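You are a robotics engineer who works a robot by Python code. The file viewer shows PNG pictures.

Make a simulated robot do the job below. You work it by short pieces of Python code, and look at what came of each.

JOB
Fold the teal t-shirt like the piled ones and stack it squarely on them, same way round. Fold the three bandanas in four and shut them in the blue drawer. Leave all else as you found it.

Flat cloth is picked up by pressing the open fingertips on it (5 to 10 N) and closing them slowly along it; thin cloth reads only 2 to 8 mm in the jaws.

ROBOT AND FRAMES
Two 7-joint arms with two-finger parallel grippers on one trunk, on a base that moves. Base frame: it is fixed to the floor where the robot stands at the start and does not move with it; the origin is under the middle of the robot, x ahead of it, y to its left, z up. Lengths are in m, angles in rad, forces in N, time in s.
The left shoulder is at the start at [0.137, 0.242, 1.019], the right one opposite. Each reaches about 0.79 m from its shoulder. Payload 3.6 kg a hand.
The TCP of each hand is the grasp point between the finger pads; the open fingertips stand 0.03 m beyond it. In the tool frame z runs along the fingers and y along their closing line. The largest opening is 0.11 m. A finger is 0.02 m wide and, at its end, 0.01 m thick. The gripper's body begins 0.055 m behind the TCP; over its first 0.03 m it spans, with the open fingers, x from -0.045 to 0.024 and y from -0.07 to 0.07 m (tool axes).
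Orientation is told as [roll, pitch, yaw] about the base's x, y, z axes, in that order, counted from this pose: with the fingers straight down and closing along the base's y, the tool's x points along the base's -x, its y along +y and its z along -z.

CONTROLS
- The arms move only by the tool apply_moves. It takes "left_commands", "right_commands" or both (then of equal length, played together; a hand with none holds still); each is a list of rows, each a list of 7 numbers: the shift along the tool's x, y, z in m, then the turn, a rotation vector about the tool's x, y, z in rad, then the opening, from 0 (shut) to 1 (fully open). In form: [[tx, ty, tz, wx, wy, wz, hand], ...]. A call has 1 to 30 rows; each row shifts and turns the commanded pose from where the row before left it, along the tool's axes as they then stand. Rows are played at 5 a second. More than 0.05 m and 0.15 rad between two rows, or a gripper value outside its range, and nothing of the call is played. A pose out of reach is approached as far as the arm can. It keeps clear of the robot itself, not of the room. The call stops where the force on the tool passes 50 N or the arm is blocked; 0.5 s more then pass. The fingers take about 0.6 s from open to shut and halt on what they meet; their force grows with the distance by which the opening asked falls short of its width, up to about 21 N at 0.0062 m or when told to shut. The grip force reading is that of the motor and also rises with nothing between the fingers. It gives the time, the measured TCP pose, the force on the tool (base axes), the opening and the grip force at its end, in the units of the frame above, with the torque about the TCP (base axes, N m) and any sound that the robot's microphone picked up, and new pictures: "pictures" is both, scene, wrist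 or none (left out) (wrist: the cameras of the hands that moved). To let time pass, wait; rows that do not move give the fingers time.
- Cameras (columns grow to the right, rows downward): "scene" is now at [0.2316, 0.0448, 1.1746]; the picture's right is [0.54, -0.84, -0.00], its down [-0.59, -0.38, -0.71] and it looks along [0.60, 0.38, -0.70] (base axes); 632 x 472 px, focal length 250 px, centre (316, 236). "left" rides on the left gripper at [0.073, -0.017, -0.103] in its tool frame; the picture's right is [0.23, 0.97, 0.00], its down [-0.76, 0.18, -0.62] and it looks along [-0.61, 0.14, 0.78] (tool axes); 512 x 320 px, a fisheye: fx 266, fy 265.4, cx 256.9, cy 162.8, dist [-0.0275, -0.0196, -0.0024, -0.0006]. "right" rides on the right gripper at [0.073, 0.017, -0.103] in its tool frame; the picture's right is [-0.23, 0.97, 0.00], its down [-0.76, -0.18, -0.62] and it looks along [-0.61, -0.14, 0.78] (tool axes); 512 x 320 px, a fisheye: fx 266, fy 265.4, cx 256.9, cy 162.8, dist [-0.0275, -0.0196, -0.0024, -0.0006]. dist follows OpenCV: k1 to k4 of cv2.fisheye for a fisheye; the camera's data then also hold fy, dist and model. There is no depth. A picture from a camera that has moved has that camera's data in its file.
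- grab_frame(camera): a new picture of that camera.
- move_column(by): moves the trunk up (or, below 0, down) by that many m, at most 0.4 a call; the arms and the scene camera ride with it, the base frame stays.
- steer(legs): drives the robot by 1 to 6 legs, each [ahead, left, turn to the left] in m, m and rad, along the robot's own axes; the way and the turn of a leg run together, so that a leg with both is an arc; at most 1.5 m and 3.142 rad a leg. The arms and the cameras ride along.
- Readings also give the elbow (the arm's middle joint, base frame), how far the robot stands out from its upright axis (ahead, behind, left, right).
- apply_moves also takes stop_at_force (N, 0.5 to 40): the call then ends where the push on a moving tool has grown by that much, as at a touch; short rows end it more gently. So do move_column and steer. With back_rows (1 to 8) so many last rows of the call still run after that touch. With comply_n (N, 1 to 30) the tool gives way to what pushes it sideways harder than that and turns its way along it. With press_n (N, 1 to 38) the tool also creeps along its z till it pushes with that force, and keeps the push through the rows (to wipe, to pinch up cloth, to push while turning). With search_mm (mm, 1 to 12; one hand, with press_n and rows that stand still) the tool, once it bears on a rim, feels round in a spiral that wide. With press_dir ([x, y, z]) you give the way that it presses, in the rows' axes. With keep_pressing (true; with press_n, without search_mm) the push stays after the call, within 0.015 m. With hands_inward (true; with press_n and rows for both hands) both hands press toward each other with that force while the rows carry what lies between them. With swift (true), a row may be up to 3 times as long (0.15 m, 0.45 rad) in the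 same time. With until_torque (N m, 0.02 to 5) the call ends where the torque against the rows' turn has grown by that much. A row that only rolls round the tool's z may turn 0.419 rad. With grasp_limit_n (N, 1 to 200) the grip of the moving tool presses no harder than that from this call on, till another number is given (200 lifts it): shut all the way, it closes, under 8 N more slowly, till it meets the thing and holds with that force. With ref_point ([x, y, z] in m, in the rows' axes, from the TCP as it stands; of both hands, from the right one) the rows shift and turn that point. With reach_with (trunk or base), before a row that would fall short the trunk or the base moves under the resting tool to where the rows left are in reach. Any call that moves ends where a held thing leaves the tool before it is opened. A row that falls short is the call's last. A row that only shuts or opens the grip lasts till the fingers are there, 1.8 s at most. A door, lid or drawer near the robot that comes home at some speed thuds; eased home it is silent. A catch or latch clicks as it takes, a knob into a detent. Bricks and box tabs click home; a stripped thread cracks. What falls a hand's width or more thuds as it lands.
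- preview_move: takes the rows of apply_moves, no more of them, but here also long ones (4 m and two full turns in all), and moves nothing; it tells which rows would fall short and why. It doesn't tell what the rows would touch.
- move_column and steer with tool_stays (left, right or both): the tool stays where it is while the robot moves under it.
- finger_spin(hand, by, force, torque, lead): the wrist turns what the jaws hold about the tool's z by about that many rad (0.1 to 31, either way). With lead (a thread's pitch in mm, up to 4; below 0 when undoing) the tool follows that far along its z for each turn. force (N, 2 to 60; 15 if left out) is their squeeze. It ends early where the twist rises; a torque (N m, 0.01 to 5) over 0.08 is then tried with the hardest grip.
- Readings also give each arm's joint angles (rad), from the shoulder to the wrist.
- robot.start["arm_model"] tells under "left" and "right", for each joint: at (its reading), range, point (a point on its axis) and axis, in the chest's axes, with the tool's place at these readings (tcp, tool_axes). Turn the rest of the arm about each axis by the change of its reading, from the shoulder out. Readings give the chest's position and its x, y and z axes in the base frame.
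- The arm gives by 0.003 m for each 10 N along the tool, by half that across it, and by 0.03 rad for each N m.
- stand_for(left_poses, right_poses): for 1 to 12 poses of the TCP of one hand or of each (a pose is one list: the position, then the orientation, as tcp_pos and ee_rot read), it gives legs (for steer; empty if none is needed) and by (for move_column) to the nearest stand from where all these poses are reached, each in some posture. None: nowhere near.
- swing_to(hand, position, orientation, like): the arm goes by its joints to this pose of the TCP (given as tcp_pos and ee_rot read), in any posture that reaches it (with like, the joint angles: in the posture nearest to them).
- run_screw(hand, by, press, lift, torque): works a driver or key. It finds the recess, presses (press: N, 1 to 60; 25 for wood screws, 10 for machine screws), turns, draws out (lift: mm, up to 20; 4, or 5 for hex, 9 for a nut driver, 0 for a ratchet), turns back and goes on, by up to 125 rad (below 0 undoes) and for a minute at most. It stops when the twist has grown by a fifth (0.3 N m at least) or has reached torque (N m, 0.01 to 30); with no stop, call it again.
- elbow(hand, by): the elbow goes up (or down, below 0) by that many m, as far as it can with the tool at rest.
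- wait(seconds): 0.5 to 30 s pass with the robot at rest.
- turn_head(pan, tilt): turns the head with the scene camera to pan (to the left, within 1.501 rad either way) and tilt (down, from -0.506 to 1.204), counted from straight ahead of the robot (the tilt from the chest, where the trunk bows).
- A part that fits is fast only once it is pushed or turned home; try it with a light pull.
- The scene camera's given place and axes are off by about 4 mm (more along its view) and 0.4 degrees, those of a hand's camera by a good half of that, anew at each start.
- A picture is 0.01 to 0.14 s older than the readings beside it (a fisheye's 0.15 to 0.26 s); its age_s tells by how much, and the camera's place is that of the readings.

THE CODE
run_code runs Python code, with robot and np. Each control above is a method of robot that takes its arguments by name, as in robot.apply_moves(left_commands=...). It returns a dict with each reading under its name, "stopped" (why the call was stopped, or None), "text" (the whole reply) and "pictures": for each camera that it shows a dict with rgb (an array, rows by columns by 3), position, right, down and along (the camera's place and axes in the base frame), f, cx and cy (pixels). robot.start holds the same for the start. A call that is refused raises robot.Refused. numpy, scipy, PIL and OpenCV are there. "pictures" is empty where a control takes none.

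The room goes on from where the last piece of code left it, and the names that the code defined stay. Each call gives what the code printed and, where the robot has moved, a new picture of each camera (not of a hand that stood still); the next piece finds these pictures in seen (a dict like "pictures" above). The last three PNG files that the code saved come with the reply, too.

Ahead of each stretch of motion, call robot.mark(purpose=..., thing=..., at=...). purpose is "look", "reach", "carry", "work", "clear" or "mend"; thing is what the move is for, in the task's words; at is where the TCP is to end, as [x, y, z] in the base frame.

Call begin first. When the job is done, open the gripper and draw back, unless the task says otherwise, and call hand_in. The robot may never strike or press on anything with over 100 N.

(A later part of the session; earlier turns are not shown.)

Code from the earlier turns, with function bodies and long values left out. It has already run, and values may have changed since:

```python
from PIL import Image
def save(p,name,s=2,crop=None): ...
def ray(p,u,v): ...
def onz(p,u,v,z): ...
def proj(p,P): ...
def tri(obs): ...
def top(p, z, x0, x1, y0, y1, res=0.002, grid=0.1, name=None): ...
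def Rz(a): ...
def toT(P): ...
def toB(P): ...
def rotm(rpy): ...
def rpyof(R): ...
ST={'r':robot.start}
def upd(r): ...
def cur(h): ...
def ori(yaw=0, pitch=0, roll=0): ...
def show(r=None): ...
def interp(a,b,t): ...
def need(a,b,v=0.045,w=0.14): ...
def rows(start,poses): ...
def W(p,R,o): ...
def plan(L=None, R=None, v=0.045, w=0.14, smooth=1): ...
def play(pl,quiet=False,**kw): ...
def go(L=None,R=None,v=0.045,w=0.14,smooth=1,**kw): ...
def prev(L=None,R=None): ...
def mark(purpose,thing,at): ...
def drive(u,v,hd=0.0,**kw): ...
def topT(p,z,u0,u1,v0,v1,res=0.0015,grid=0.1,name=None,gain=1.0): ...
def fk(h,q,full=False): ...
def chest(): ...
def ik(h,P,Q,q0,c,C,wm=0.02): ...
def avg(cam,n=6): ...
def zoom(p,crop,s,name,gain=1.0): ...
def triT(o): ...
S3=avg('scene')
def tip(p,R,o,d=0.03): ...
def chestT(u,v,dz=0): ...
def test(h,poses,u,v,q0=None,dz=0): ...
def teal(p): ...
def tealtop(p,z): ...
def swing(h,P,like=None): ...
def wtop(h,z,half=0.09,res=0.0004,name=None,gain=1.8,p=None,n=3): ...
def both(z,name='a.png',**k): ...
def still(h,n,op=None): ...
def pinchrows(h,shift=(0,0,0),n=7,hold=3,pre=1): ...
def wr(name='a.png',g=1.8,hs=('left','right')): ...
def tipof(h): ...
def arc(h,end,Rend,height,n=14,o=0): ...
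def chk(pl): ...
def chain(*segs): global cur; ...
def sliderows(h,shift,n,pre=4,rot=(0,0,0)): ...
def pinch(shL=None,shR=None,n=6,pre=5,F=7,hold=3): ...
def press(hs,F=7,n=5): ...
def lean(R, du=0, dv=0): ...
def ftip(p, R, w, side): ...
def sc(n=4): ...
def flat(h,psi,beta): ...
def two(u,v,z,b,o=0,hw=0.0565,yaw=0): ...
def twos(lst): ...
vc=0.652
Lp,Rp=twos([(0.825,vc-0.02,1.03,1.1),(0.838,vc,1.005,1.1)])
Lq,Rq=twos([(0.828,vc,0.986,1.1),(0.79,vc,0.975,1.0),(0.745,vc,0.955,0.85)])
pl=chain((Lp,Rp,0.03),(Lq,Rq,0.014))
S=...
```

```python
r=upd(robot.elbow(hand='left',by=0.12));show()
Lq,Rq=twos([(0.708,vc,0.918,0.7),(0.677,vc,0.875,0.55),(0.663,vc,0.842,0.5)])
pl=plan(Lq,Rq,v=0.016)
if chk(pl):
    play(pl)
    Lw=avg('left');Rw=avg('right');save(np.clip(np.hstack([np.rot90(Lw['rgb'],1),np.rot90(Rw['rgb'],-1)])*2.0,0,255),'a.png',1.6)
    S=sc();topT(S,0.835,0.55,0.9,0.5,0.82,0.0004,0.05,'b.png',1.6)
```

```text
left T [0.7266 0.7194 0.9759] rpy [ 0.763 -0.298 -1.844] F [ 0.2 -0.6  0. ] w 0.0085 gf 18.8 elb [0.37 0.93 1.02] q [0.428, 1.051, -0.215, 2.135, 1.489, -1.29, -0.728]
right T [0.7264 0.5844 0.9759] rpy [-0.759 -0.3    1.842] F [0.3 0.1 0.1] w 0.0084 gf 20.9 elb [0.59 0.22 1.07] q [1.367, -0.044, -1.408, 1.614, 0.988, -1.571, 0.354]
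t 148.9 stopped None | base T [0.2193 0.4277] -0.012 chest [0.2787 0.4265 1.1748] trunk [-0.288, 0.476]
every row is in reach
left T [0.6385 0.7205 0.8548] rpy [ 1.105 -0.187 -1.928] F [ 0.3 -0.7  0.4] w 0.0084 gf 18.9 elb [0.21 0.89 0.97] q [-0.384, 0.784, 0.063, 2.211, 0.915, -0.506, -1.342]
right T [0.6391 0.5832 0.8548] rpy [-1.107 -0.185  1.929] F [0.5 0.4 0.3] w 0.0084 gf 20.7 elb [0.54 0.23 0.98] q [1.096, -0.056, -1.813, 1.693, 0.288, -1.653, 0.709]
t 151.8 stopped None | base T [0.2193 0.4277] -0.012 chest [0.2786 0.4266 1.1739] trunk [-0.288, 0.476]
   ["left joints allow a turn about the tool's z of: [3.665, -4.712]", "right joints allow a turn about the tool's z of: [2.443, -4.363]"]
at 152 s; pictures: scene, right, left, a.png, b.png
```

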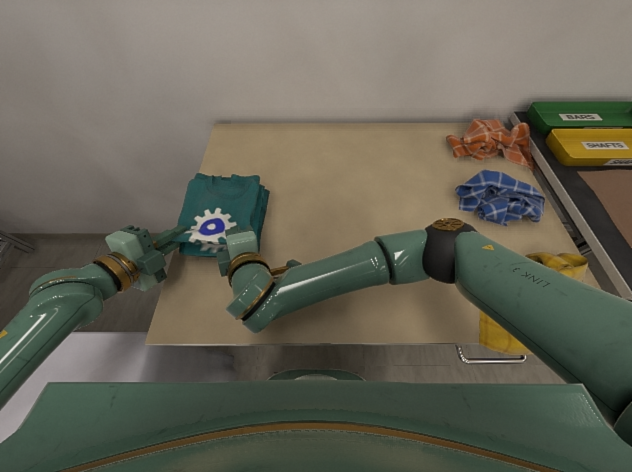

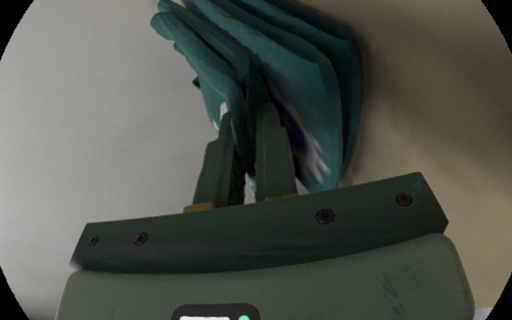

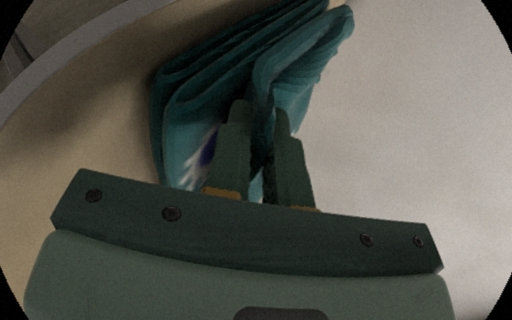

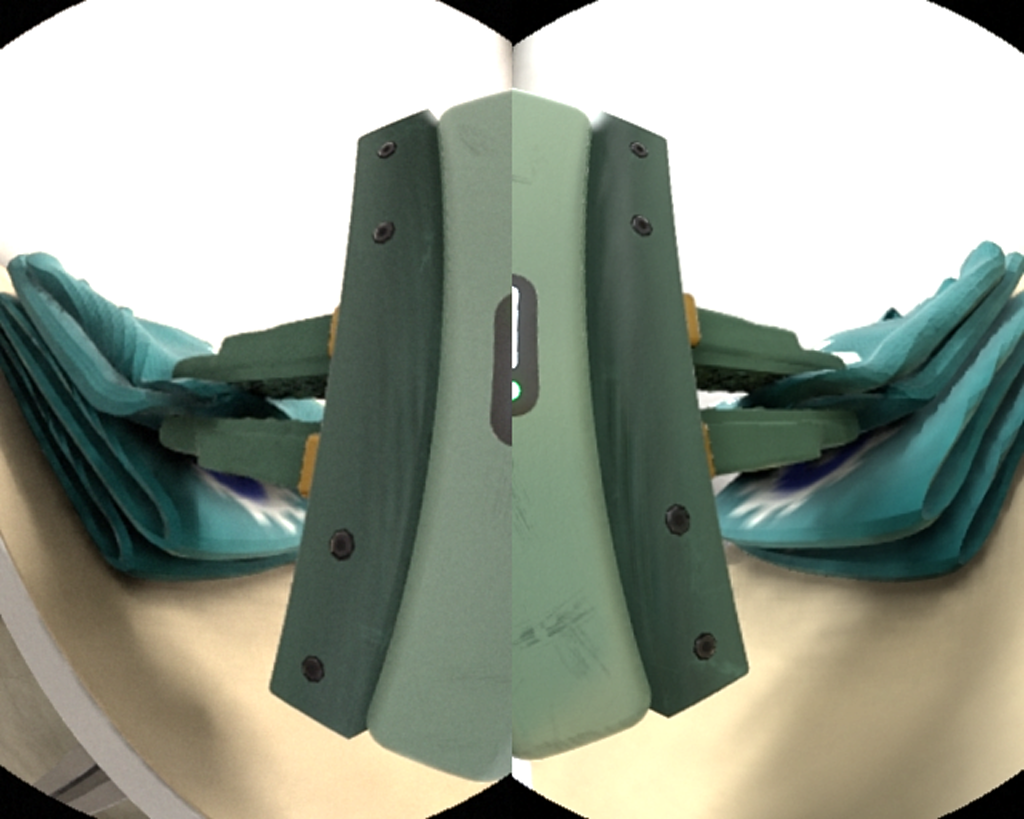

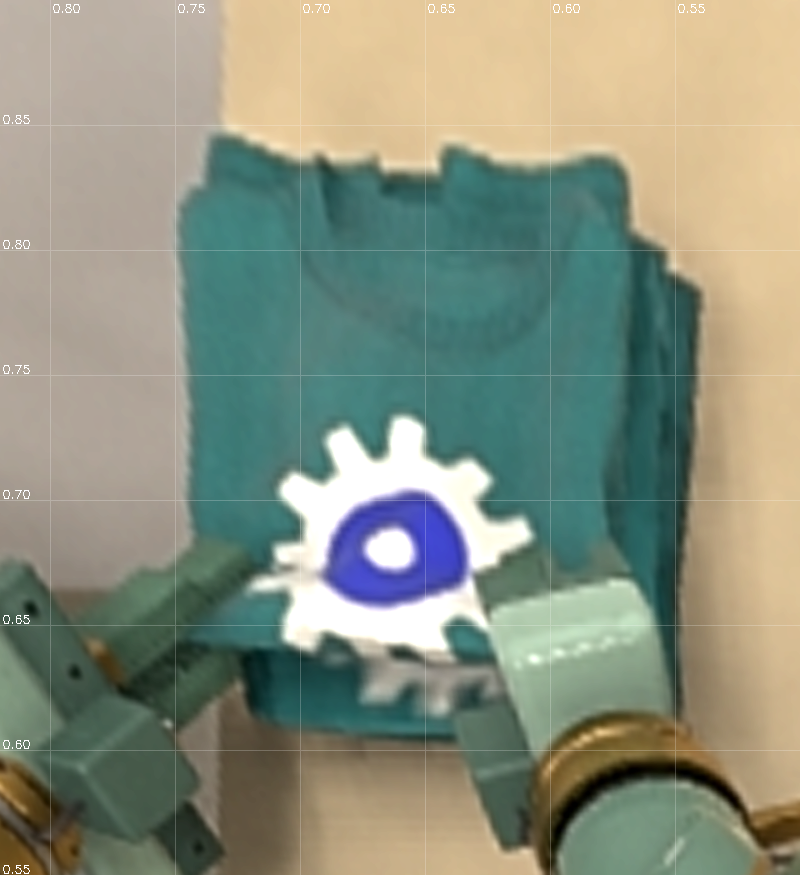

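```python
o=0.024/0.11
La,Ra=twos([(0.659,vc-0.003,0.839,0.5,0),(0.659,vc-0.003,0.844,0.5,o)])
Lb,Rb=twos([(0.625,vc-0.003,0.848,0.47,o,0.071),(0.59,vc-0.003,0.853,0.47,o,0.086)])
Lc=[tip([0.60,0.745,0.90],flat('left',0.4,0.6),0.3)];Rc=[tip([0.60,0.42,0.90],flat('right',0.4,0.9),0.3)]
pl=chain((La,Ra,0.002),(Lb,Rb,0.014),(Lc,Rc,0.04))
if chk(pl):
    mark('clear','teal t-shirt',Lc[-1][0]);play(pl)
    Lw=avg('left');Rw=avg('right');save(np.clip(np.rot90(Lw['rgb'],1)*2.0,0,255),'a.png',2)
    S=sc();topT(S,0.84,0.55,0.9,0.5,0.82,0.0004,0.05,'b.png',1.6);zoom(S,(150,150,300,280),7,'c.png',2.0)
```

```text
right hand would fall short: row 11, 12, 13, 14, 15, 16, 17, 18, 19 (row 11: the arm would meet the robot's body; short by 0.006 m and 0.0 rad; another posture of the arm reaches the last pose; with reach_with the robot looks for a place from which the rows are in reach)
at 152 s; pictures: scene
```

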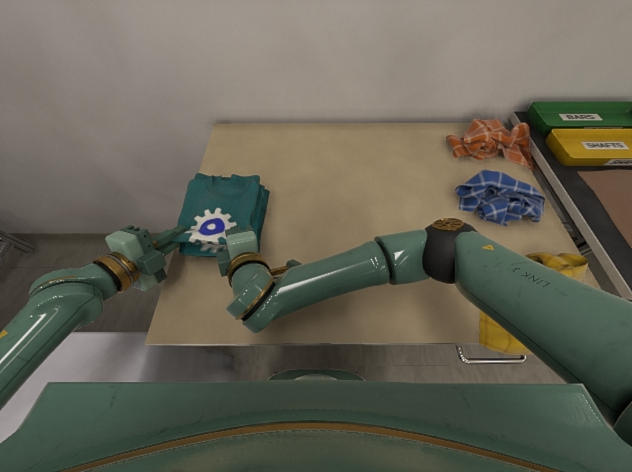

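```python
Lb,Rb=twos([(0.642,vc-0.003,0.846,0.48,o,0.082),(0.628,vc-0.003,0.849,0.48,o,0.115)])
Lc=[tip([0.63,0.80,0.90],flat('left',0.5,0.6),0.3)];Rc=[tip([0.67,0.40,0.89],flat('right',0.4,1.0),0.3)]
pl=chain((La,Ra,0.002),(Lb,Rb,0.014),(Lc,Rc,0.04))
if chk(pl):
    mark('clear','teal t-shirt',Lc[-1][0]);play(pl)
    Lw=avg('left');Rw=avg('right');save(np.clip(np.rot90(Lw['rgb'],1)*2.0,0,255),'a.png',2)
    S=sc();topT(S,0.84,0.55,0.9,0.5,0.82,0.0004,0.05,'b.png',1.6);zoom(S,(150,150,300,280),7,'c.png',2.0)
```

```text
right hand would fall short: row 13 (row 13: the arm would meet the robot's body; short by 0.006 m and 0.0 rad; another posture of the arm reaches the last pose; with reach_with the robot looks for a place from which the rows are in reach)
at 152 s; pictures: scene
```

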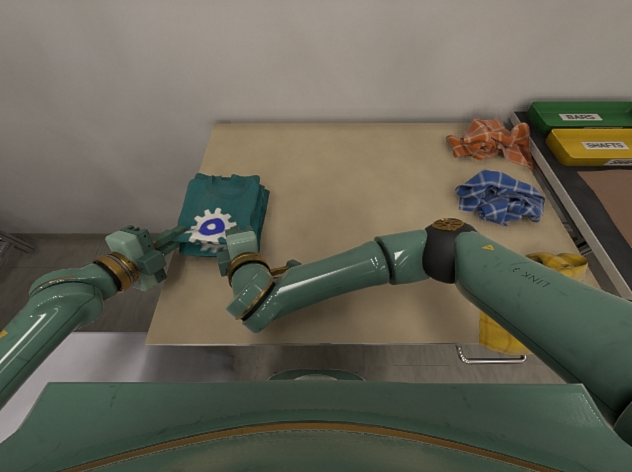

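```python
Lb,Rb=twos([(0.646,vc-0.003,0.846,0.48,o,0.082),(0.640,vc-0.003,0.849,0.5,o,0.115)])
Lc=[tip([0.63,0.80,0.90],flat('left',0.5,0.6),0.3)];Rc=[tip([0.72,0.40,0.89],flat('right',0.4,1.0),0.3)]
pl=chain((La,Ra,0.002),(Lb,Rb,0.014),(Lc,Rc,0.04))
if chk(pl):
    mark('clear','teal t-shirt',Lc[-1][0]);play(pl)
    Lw=avg('left');Rw=avg('right');save(np.clip(np.rot90(Lw['rgb'],1)*2.0,0,255),'a.png',2)
    S=sc();topT(S,0.84,0.55,0.9,0.5,0.82,0.0004,0.05,'b.png',1.6);zoom(S,(150,150,300,280),7,'c.png',2.0)
```

```text
every row is in reach
left T [0.6082 0.8136 0.9157] rpy [ 1.032 -0.276 -1.992] F [ 0.4 -0.6  0. ] w 0.0333 gf 0.0 elb [0.19 0.94 1.06] q [-0.777, 0.974, 0.627, 2.166, 1.911, -0.627, -1.899]
right T [0.7049 0.3885 0.9134] rpy [-0.609 -0.337  1.791] F [0.  0.2 0.5] w 0.0323 gf 0.1 elb [0.56 0.03 1.09] q [1.44, 0.597, -1.628, 2.07, 1.038, -1.248, 0.316]
t 156.9 stopped None | base T [0.2193 0.4277] -0.012 chest [0.2785 0.4264 1.1744] trunk [-0.288, 0.476]
   ["left joints allow a turn about the tool's z of: [1.222, -5.236]", "right joints allow a turn about the tool's z of: [3.491, -4.189]"]
at 157 s; pictures: scene, right, left, a.png, b.png, c.png
```

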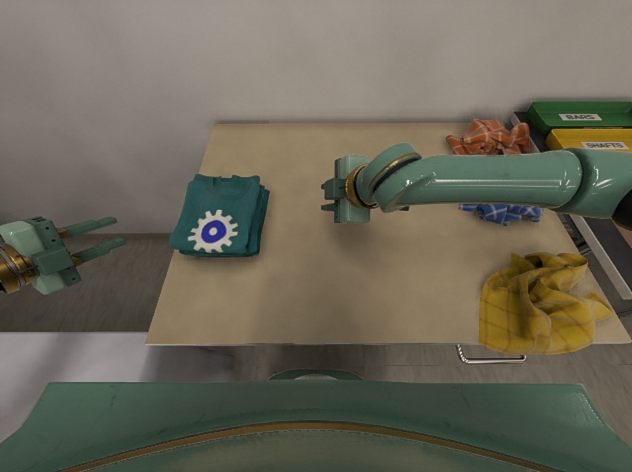

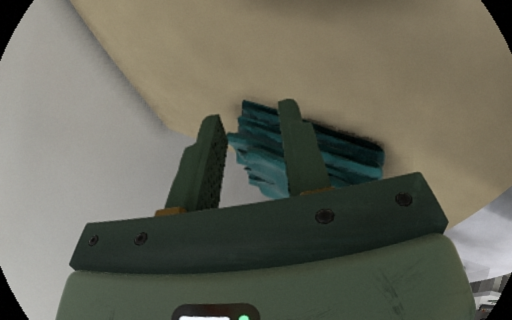

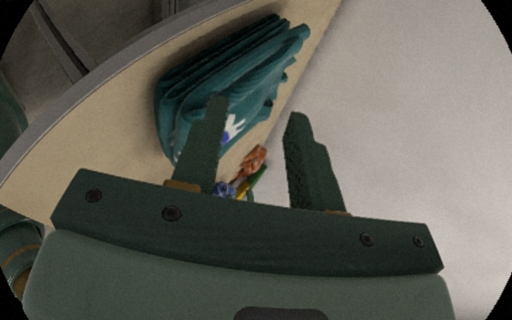

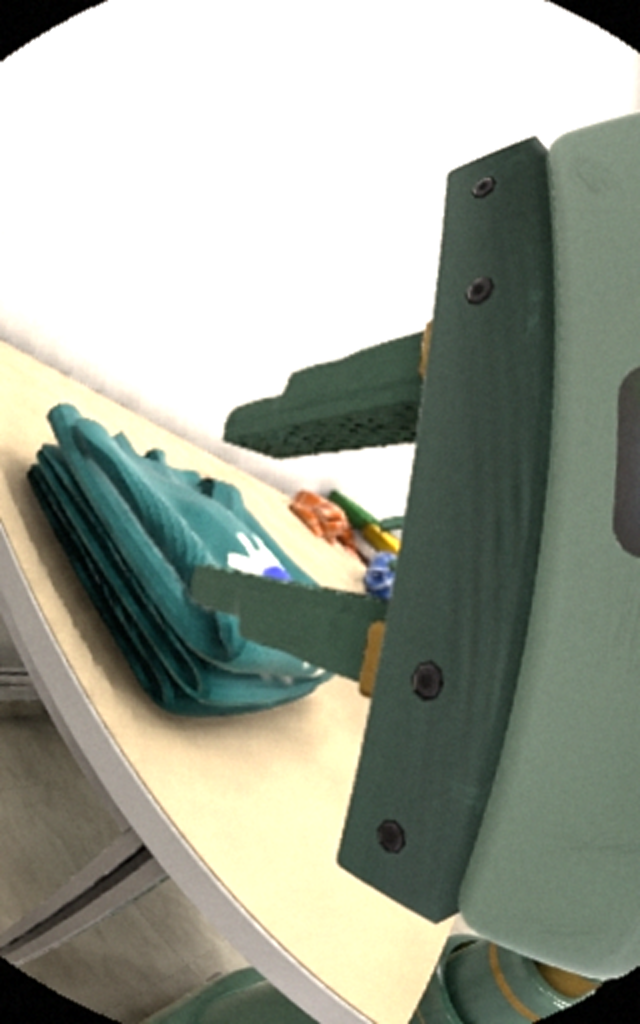

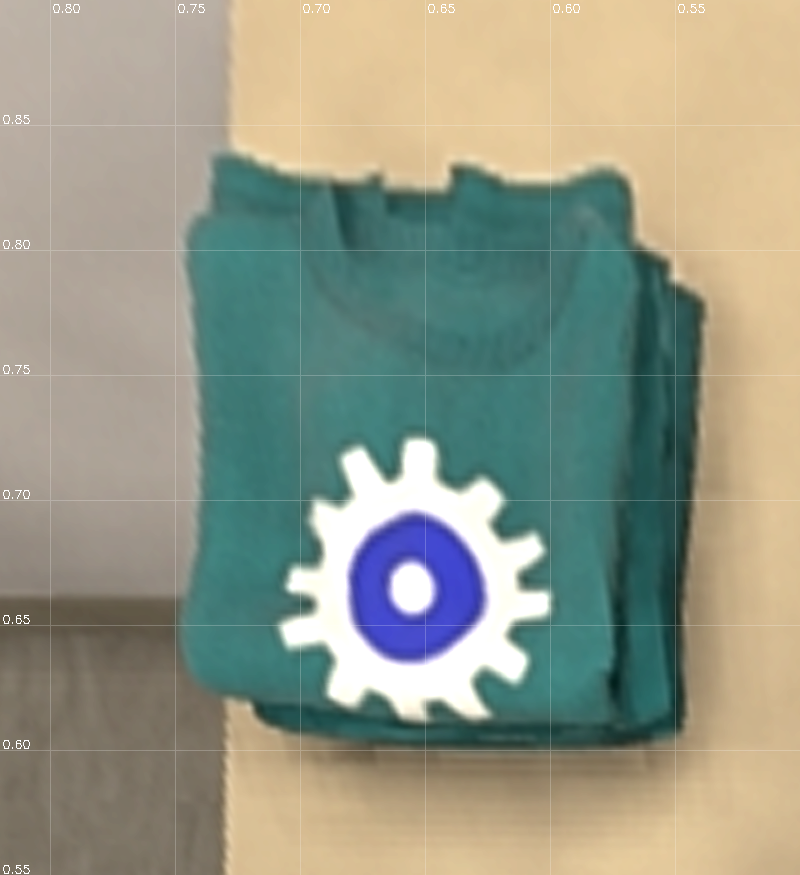

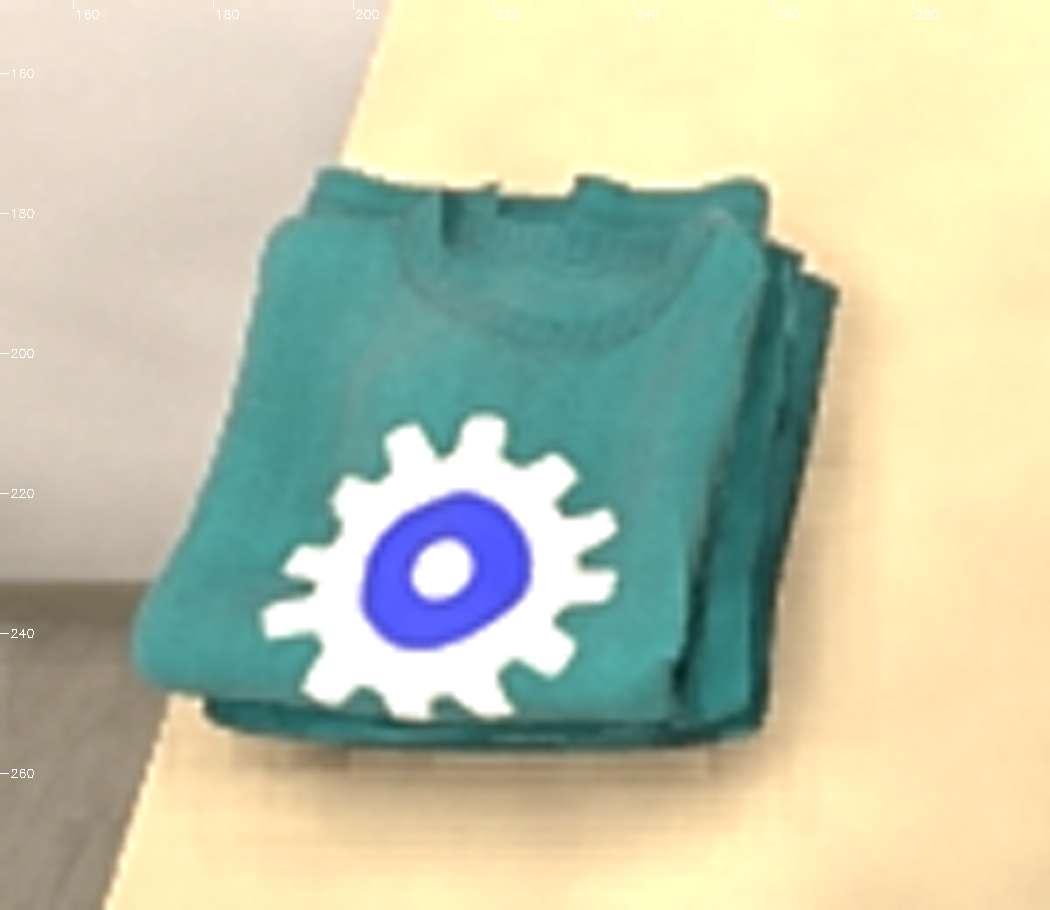

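```python
SHIRT=S
zoom(S3,(435,185,632,345),6,'a.png',1.5)
zoom(S3,(415,50,560,190),8,'b.png',1.5)
q=dict(S3);q['position']=np.array(S3['position'])+toB([0.003,0,0.011])
topT(q,0.79,0.35,1.15,-0.3,0.2,0.0007,0.05,'c.png',1.5);
print(triT([(S,213.5,230.5),(Lw,511-575/2,277/2)]))
```

```text
(array([0.6659, 0.6512, 0.851 ]), [0.0057, 0.0057])
at 157 s; pictures: a.png, b.png, c.png
```

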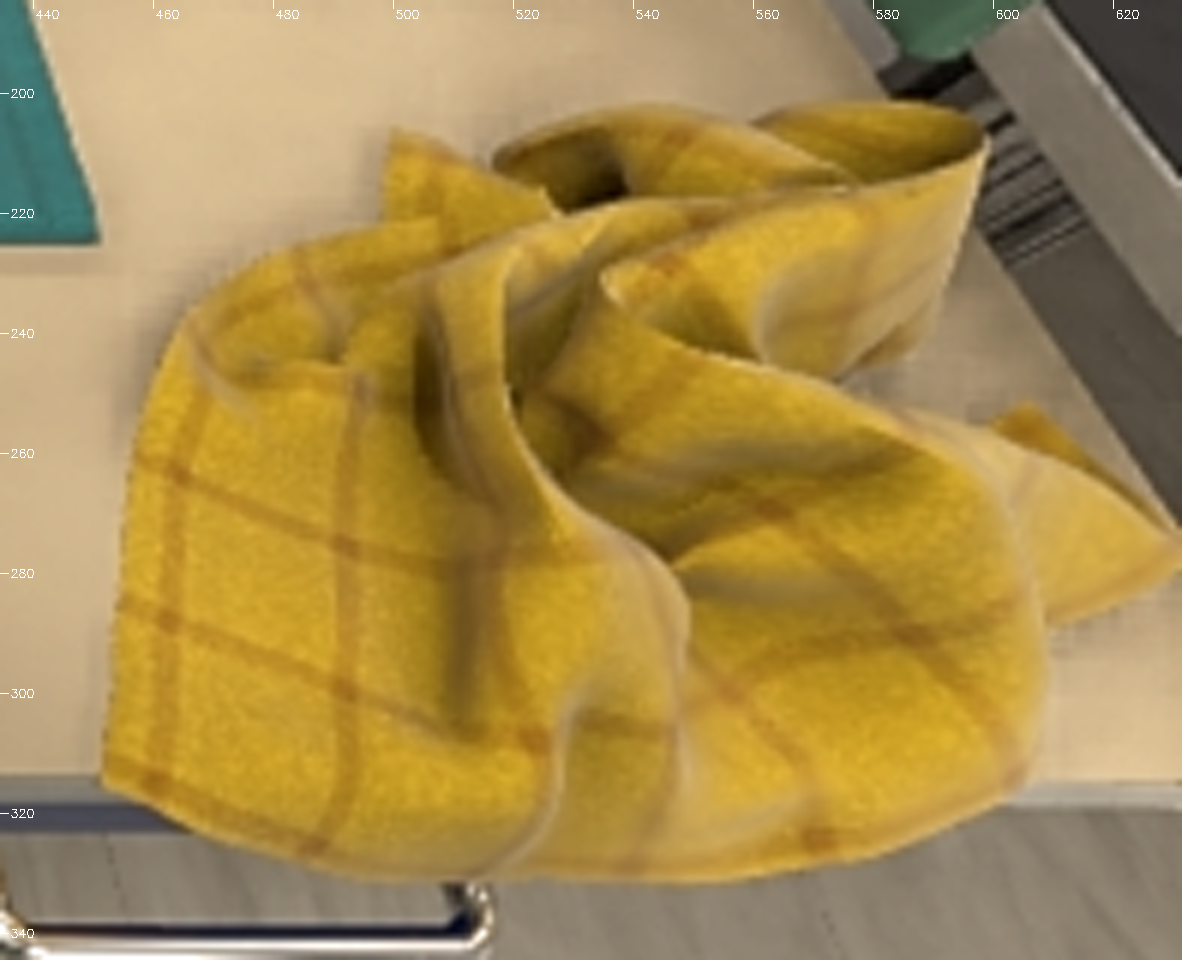

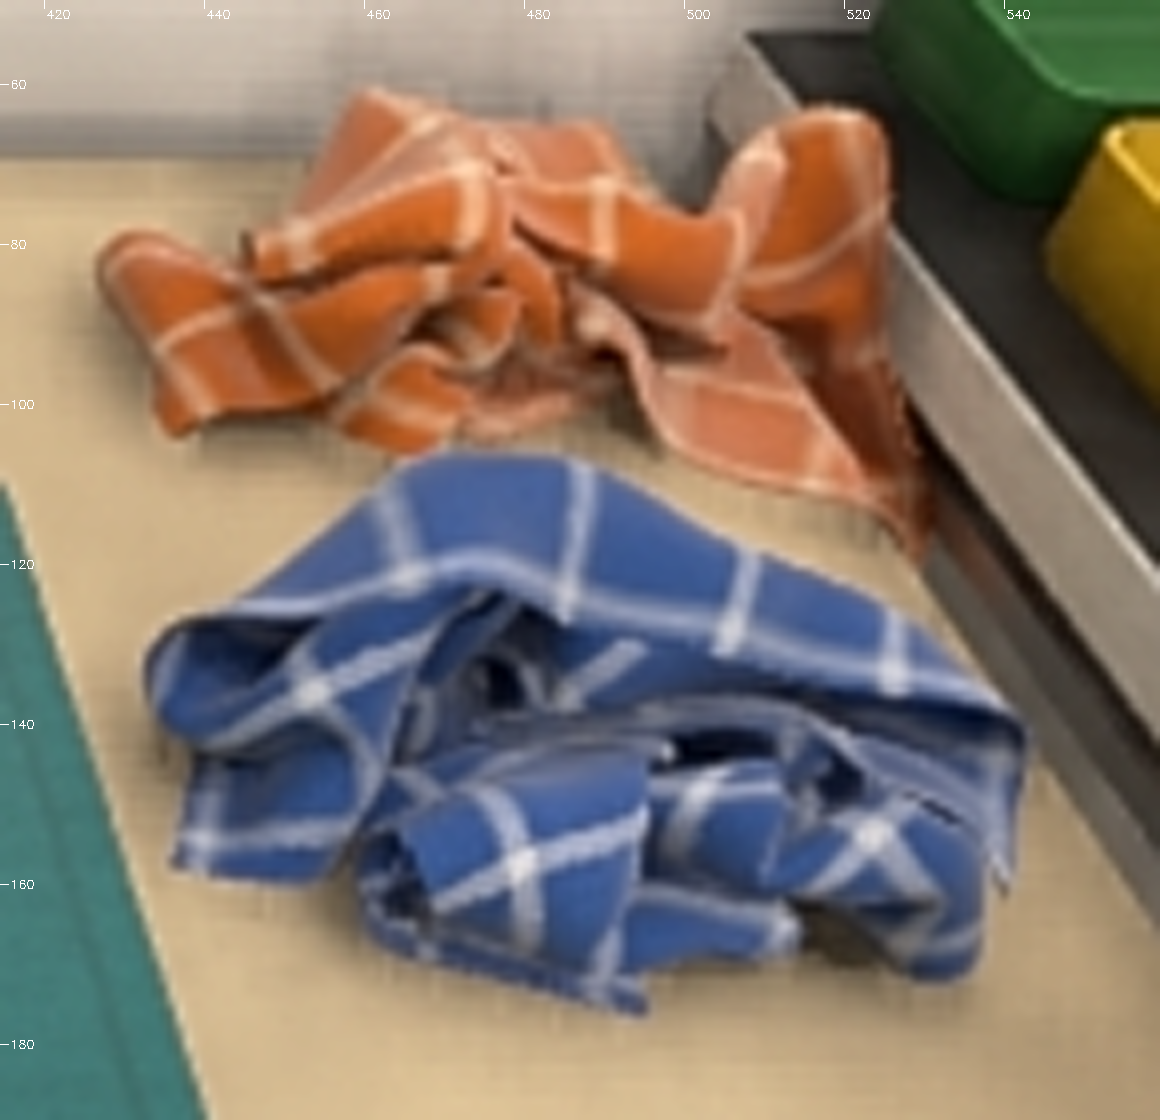

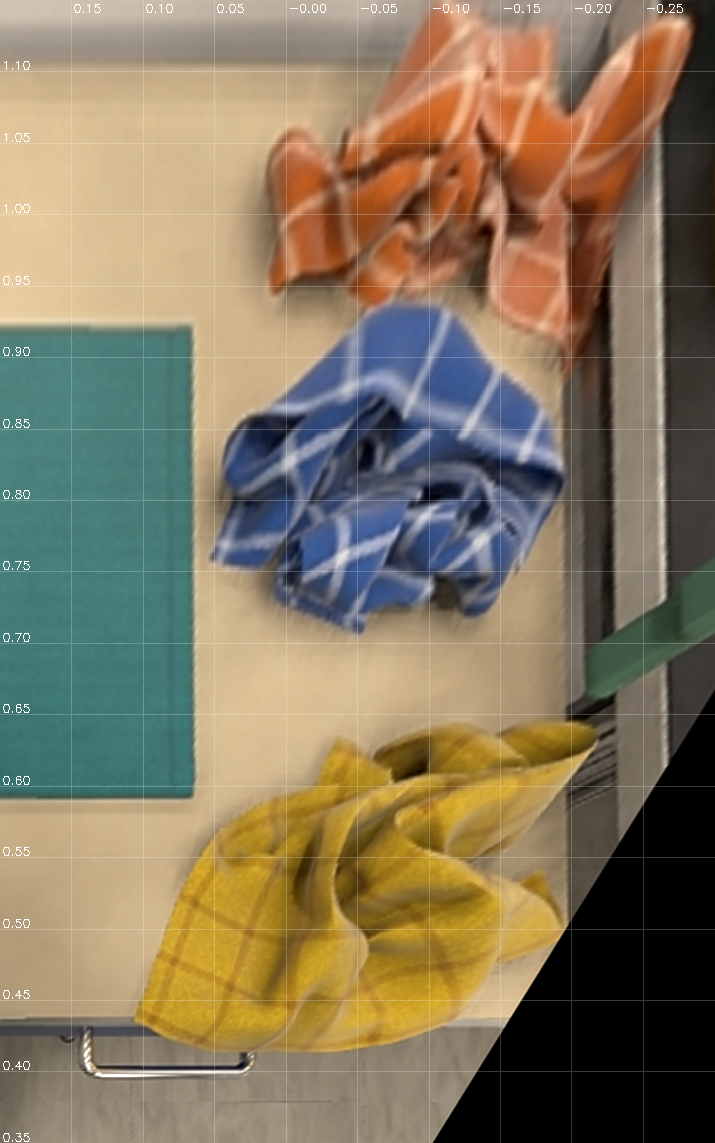

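```python
mark('reach','yellow bandana',[0.46,0.08,0.85])
drive(0.11,0.12)
swing('left',W([0.52,0.30,0.91],ori(-0.4),1))
Rp=[tip([0.60,-0.05,0.92],ori(0.9),0.5),tip([0.56,-0.20,0.91],ori(0.6),0.6)]
pl=plan(None,Rp)
if chk(pl): play(pl)
S=sc();zoom(S,(300,170,470,320),7,'a.png',1.6);Rw=avg('right');save(np.clip(np.rot90(Rw['rgb'],2)*1.7,0,255),'b.png',2.4)
```

```text
left T [0.4935 0.5124 0.9162] rpy [ 1.031 -0.276 -1.975] F [-0.2 -0.9 -0.1] w 0.0333 gf 0.0 elb [0.07 0.63 1.06] q [-0.777, 0.974, 0.628, 2.168, 1.909, -0.627, -1.895]
right T [0.5973 0.0891 0.9138] rpy [-0.611 -0.335  1.809] F [-0.2  0.4  0.1] w 0.0323 gf 0.1 elb [ 0.46 -0.27  1.09] q [1.442, 0.595, -1.628, 2.073, 1.038, -1.251, 0.319]
t 159.5 stopped None | base T [0.1125 0.1214] 0.009 chest [0.1707 0.1199 1.1746] trunk [-0.288, 0.475]
left T [0.5202 0.2998 0.9103] rpy [ 0.     0.003 -0.399] F [ 0.2 -0.   0.2] w 0.0333 gf 0.0 elb [0.42 0.57 1.13] q [1.553, 0.81, -1.609, 2.117, 1.946, -1.805, 1.475]
right T [0.5972 0.0884 0.9138] rpy [-0.611 -0.335  1.809] F [-0.2  0.2  0.4] w 0.0323 gf 0.2 elb [ 0.46 -0.27  1.09] q [1.442, 0.595, -1.628, 2.073, 1.038, -1.251, 0.319]
t 163.6 stopped None | base T [0.1125 0.1213] 0.009 chest [0.1708 0.1191 1.1745] trunk [-0.288, 0.475]
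every row is in reach
left T [0.52   0.2995 0.9101] rpy [-0.002  0.003 -0.401] F [ 0.3 -0.4 -0.1] w 0.0333 gf 0.1 elb [0.42 0.57 1.13] q [1.552, 0.81, -1.609, 2.117, 1.946, -1.805, 1.473]
right T [ 0.5595 -0.2001  0.9398] rpy [-0.002 -0.003  0.599] F [0.1 0.3 0.3] w 0.0643 gf 0.0 elb [ 0.35 -0.4   1.17] q [1.756, 1.154, -1.737, 1.988, 2.046, -1.723, 0.775]
t 166.5 stopped None | base T [0.1125 0.1213] 0.009 chest [0.1709 0.1191 1.1745] trunk [-0.288, 0.475]
   ["right joints allow a turn about the tool's z of: [2.269, -3.84]"]
at 166 s; pictures: scene, right, left, a.png, b.png
```

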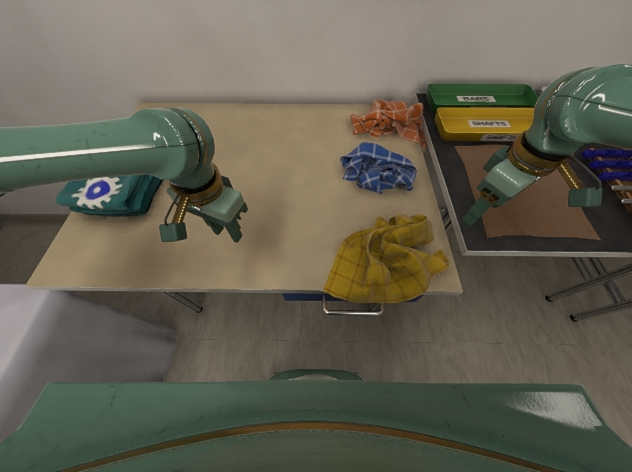

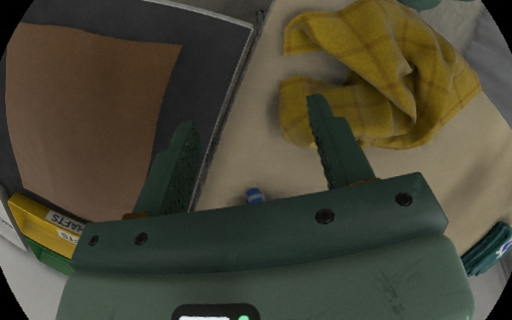

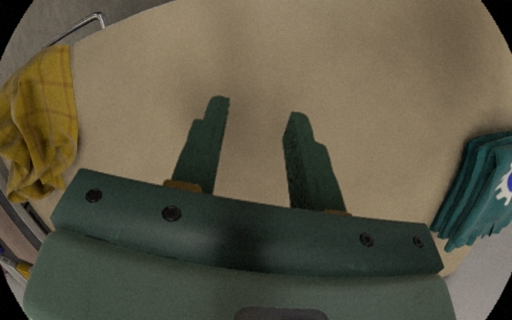

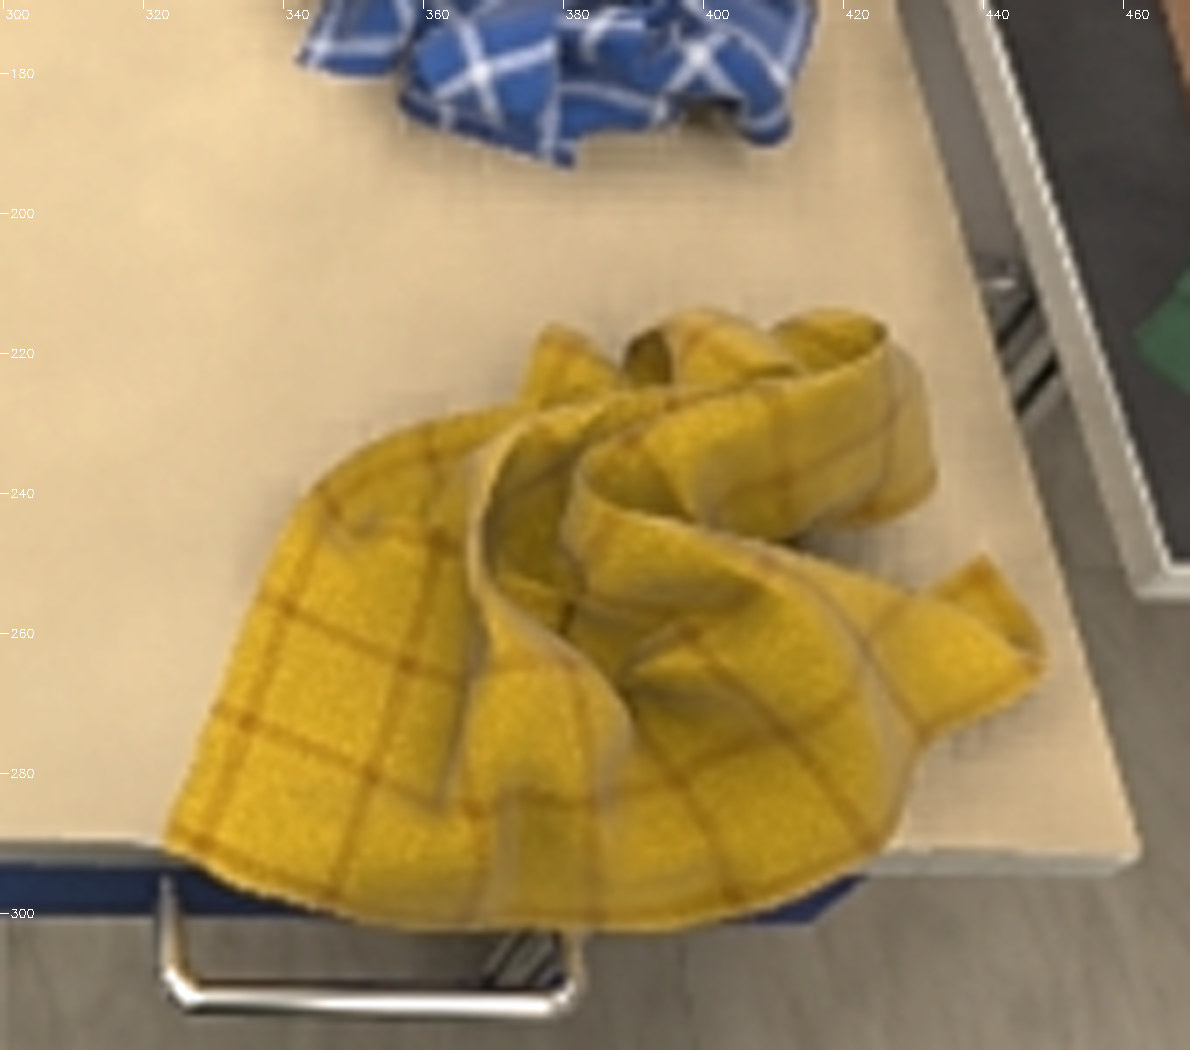

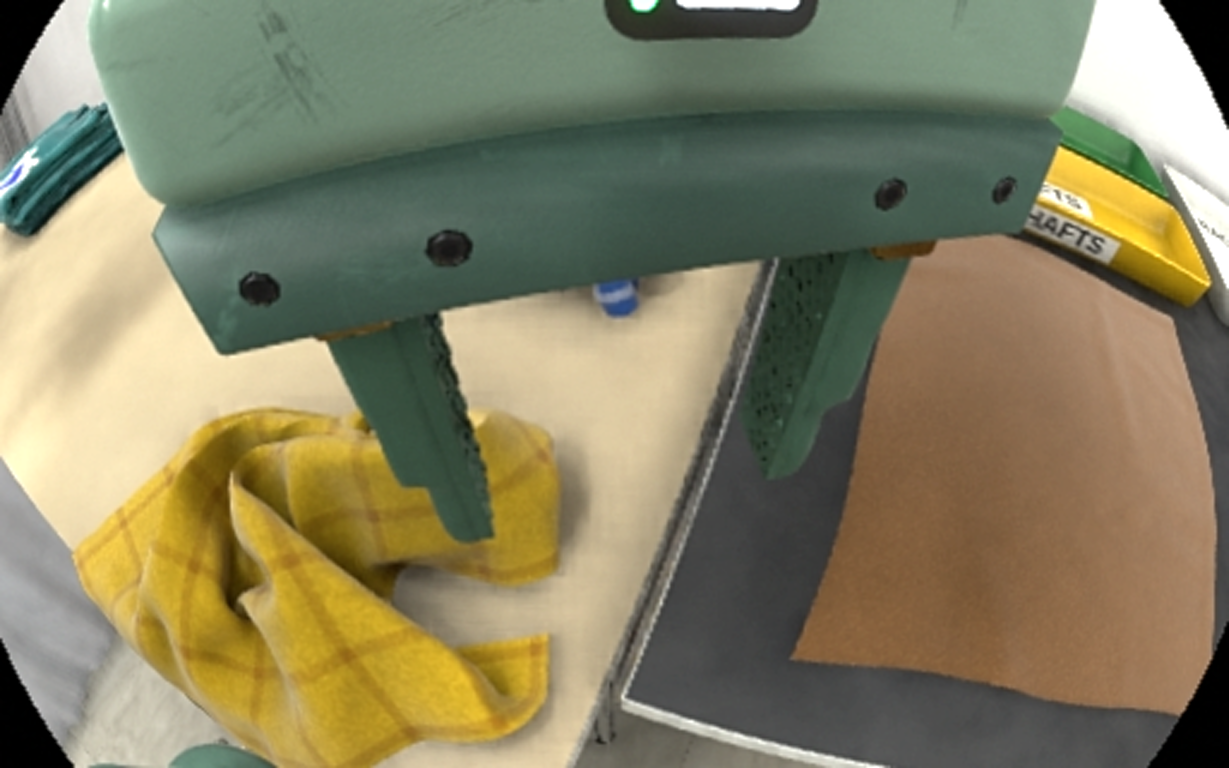

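```python
print('B',triT([(S,440,249),(Rw,282.7,54.8)]),'A',triT([(S,323,290.5),(Rw,481,89)]), 'loop',triT([(S,449,264),(Rw,285,28)]))
a=topT(Rw,0.783,0.42,0.60,-0.24,-0.06,0.0004,0.02,None,1.6);b=topT(S,0.783,0.42,0.60,-0.24,-0.06,0.0004,0.02,None,1.6);c=topT(S,0.783,0.38,0.56,0.0,0.18,0.0004,0.02,None,1.6)
Image.fromarray(np.hstack([x[:449,:449] for x in(a,b,c)])).save('a.png')
```

```text
B (array([ 0.5467, -0.1779,  0.7774]), [0.0014, 0.0014]) A (array([0.4434, 0.1068, 0.7692]), [0.0019, 0.0019]) loop (array([ 0.5142, -0.1893,  0.7749]), [0.0074, 0.0074])
at 166 s; pictures: a.png
```

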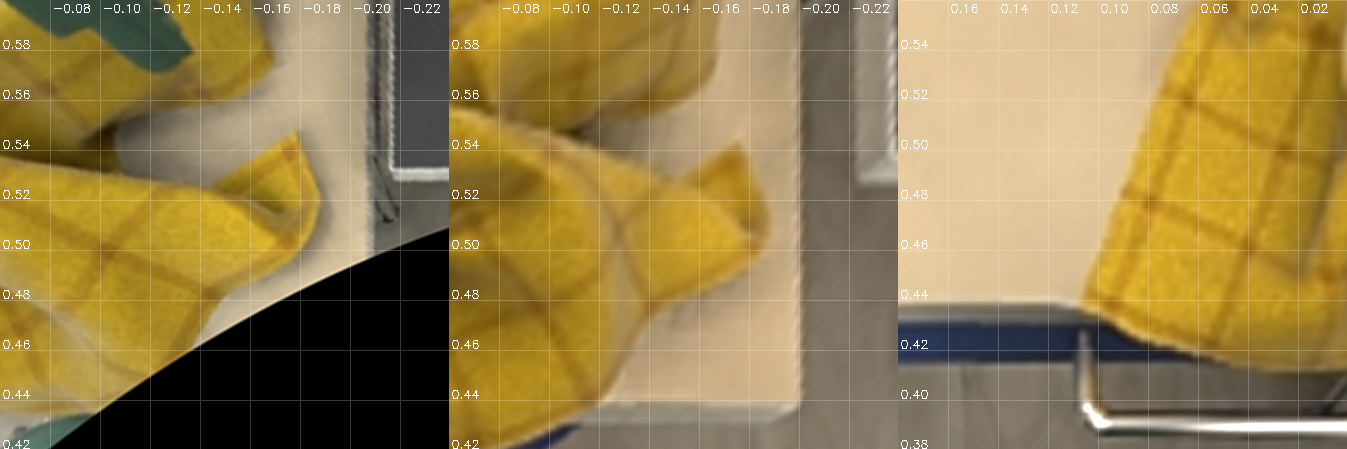

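```python
o=0.027/0.11
yA=np.radians(-111)
Lp=[tip([0.475,0.14,0.84],ori(-1.5),o),tip([0.459,0.084,0.80],ori(yA),o)]
Rp=[tip([0.55,-0.18,0.89],ori(2.0),o),tip([0.54,-0.17,0.865],ori(3.0),o)]
pl=plan(Lp,Rp)
if chk(pl):
    mark('reach','yellow bandana',Lp[-1][0]);play(pl);both(0.782,'b.png',gain=1.7)
```

```text
every row is in reach
left T [0.4593 0.0845 0.8299] rpy [ 0.007  0.    -1.938] F [-0.  -0.2  0.2] w 0.0273 gf 0.0 elb [0.47 0.37 1.04] q [1.29, 0.126, -1.642, 1.824, 1.716, -1.897, 0.375]
right T [ 0.5395 -0.1706  0.8956] rpy [ 0.     -0.002   2.9972] F [0.1 0.2 0.3] w 0.0267 gf 0.1 elb [ 0.35 -0.39  1.13] q [1.471, 1.114, -1.55, 2.056, 1.902, -1.73, -1.504]
t 170.8 stopped None | base T [0.1125 0.1213] 0.009 chest [0.1709 0.119  1.1741] trunk [-0.288, 0.475]
   ["left joints allow a turn about the tool's z of: [3.316, -2.618]", "right joints allow a turn about the tool's z of: [4.538, -1.571]"]
at 171 s; pictures: scene, right, left, b.png
```

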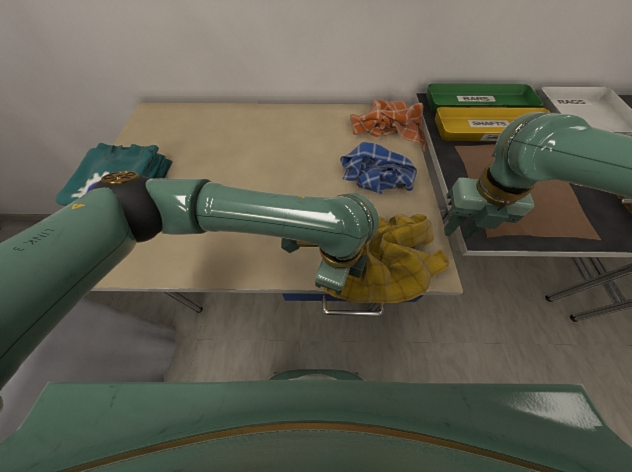

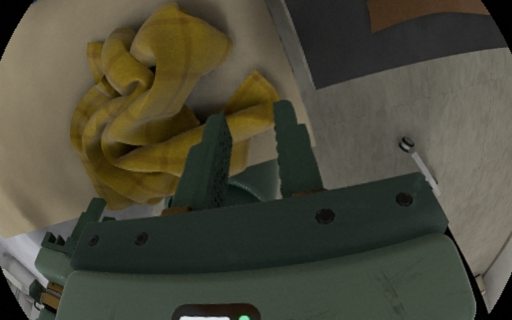

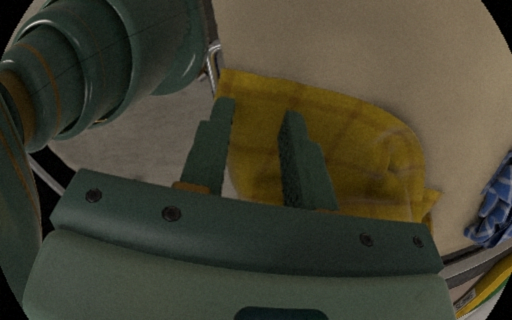

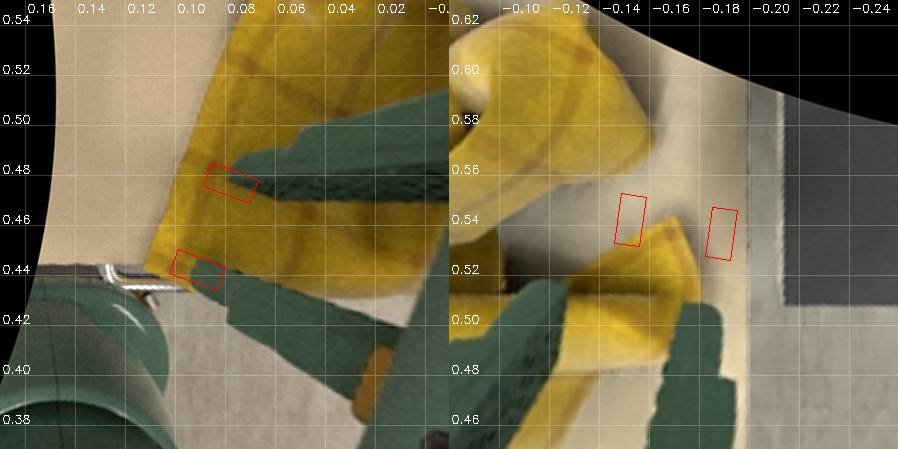

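```python
go([tip([0.467,0.087,0.785],ori(yA),o)],v=0.015,quiet=True)
r=press(['left'],7)
mark('work','yellow bandana',cur('left')[0])
if r['left_force'][2]>4:
    pinch((0.008,-0.003,0),None,n=5,pre=0)
    Lp=[tip([0.478,0.09,0.82],ori(yA),0),tip([0.49,0.165,0.86],ori(-1.7),0)]
    go(Lp,v=0.025)
    both(0.782,'b.png',gain=1.7);wr()
```

```text
{'left': (array([0.4672, 0.0862, 0.7797]), 9.4)}
left T [0.4747 0.0831 0.8098] rpy [ 0.     0.005 -1.939] F [-1.9  0.3  6.6] w 0.0023 gf 3.8 elb [0.47 0.37 1.02] q [1.251, 0.115, -1.637, 1.726, 1.672, -1.862, 0.281]
right T [ 0.5389 -0.1701  0.8955] rpy [ 0.     -0.002   2.9972] F [0.2 0.2 0.5] w 0.0267 gf 0.0 elb [ 0.35 -0.39  1.13] q [1.471, 1.112, -1.55, 2.056, 1.902, -1.73, -1.503]
t 174.6 stopped None | base T [0.1125 0.1213] 0.009 chest [0.1705 0.119  1.1741] trunk [-0.288, 0.475]
   ["left joints allow a turn about the tool's z of: [3.142, -2.793]"]
left T [0.4903 0.1659 0.8875] rpy [-0.007 -0.005 -1.698] F [-0.1 -0.2  0.1] w 0.002 gf 3.2 elb [0.47 0.46 1.09] q [1.454, 0.391, -1.595, 2.007, 1.897, -1.892, 0.52]
right T [ 0.5392 -0.1703  0.8952] rpy [ 0.     -0.004   2.9972] F [0.  0.2 0.3] w 0.0267 gf 0.0 elb [ 0.35 -0.39  1.13] q [1.471, 1.112, -1.55, 2.056, 1.904, -1.73, -1.503]
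t 176.5 stopped None | base T [0.1125 0.1213] 0.009 chest [0.171  0.1188 1.1741] trunk [-0.287, 0.476]
   ["left joints allow a turn about the tool's z of: [3.84, -2.618]"]
at 177 s; pictures: scene, left, b.png, a.png
```

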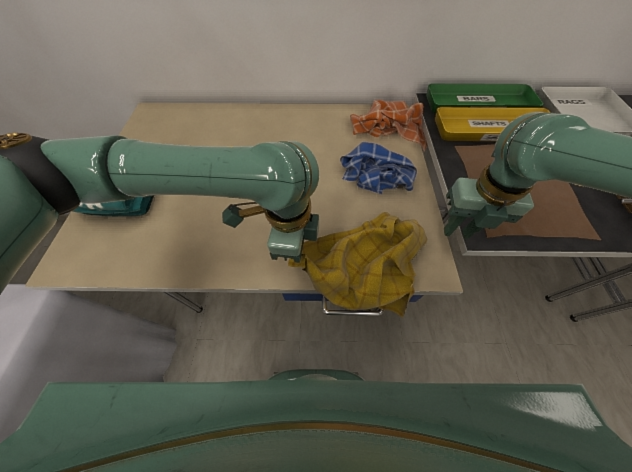

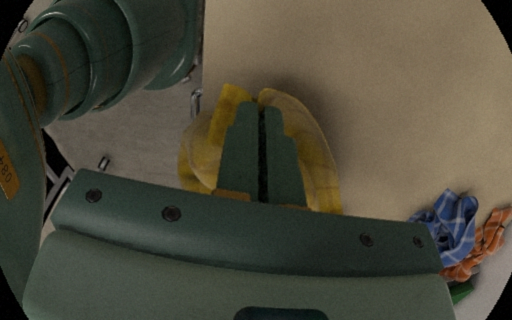

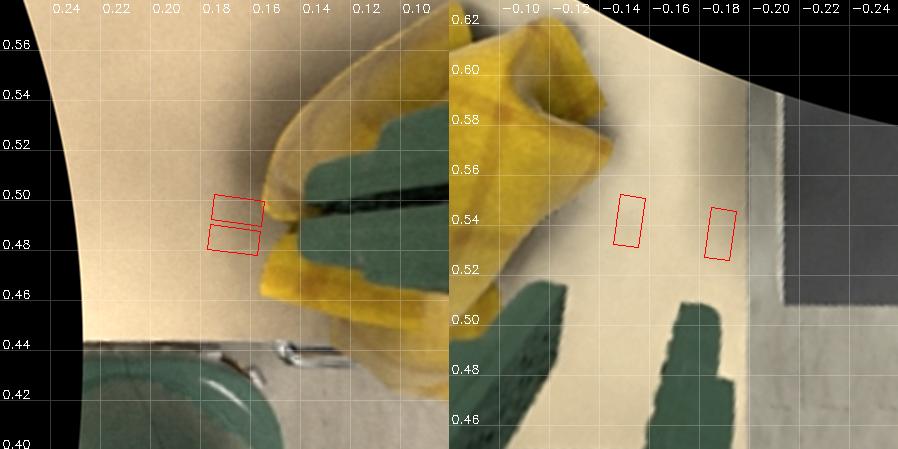

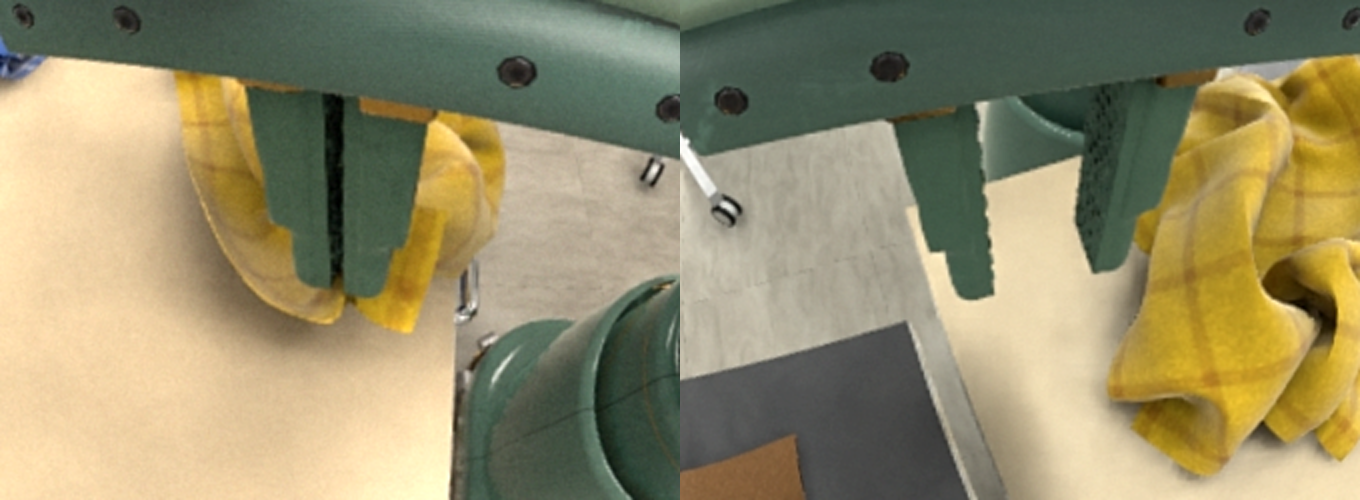

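```python
Lp=[tip([0.58,0.22,0.86],ori(-1.6),0),tip([0.70,0.36,0.85],ori(-1.7),0)]
Rp=[tip([0.55,-0.19,0.89],ori(2.3),o),tip([0.56,-0.20,0.90],ori(1.57),o)]
mark('work','yellow bandana',Lp[-1][0]);go(Lp,Rp,v=0.03)
S=sc();zoom(S,(190,160,450,330),4.5,'a.png',1.6);Rw=avg('right');save(np.clip(np.rot90(Rw['rgb'],2)*1.7,0,255),'b.png',2)
```

```text
left T [0.7001 0.3602 0.8802] rpy [ 0.002 -0.002 -1.697] F [-0.2 -0.4  0.5] w 0.002 gf 3.3 elb [0.45 0.51 1.09] q [1.4, 0.574, -1.326, 1.248, 1.881, -1.862, -0.469]
right T [ 0.5605 -0.2004  0.9299] rpy [-0.003 -0.002  1.571] F [-0.3  0.4  0.5] w 0.0267 gf 0.0 elb [ 0.35 -0.39  1.15] q [1.625, 1.152, -1.609, 1.979, 2.018, -1.758, -0.187]
t 179.8 stopped None | base T [0.1125 0.1213] 0.009 chest [0.1709 0.1191 1.1743] trunk [-0.287, 0.476]
   ["left joints allow a turn about the tool's z of: [2.618, -3.84]", "right joints allow a turn about the tool's z of: [3.316, -2.793]"]
at 180 s; pictures: scene, right, left, a.png, b.png
```

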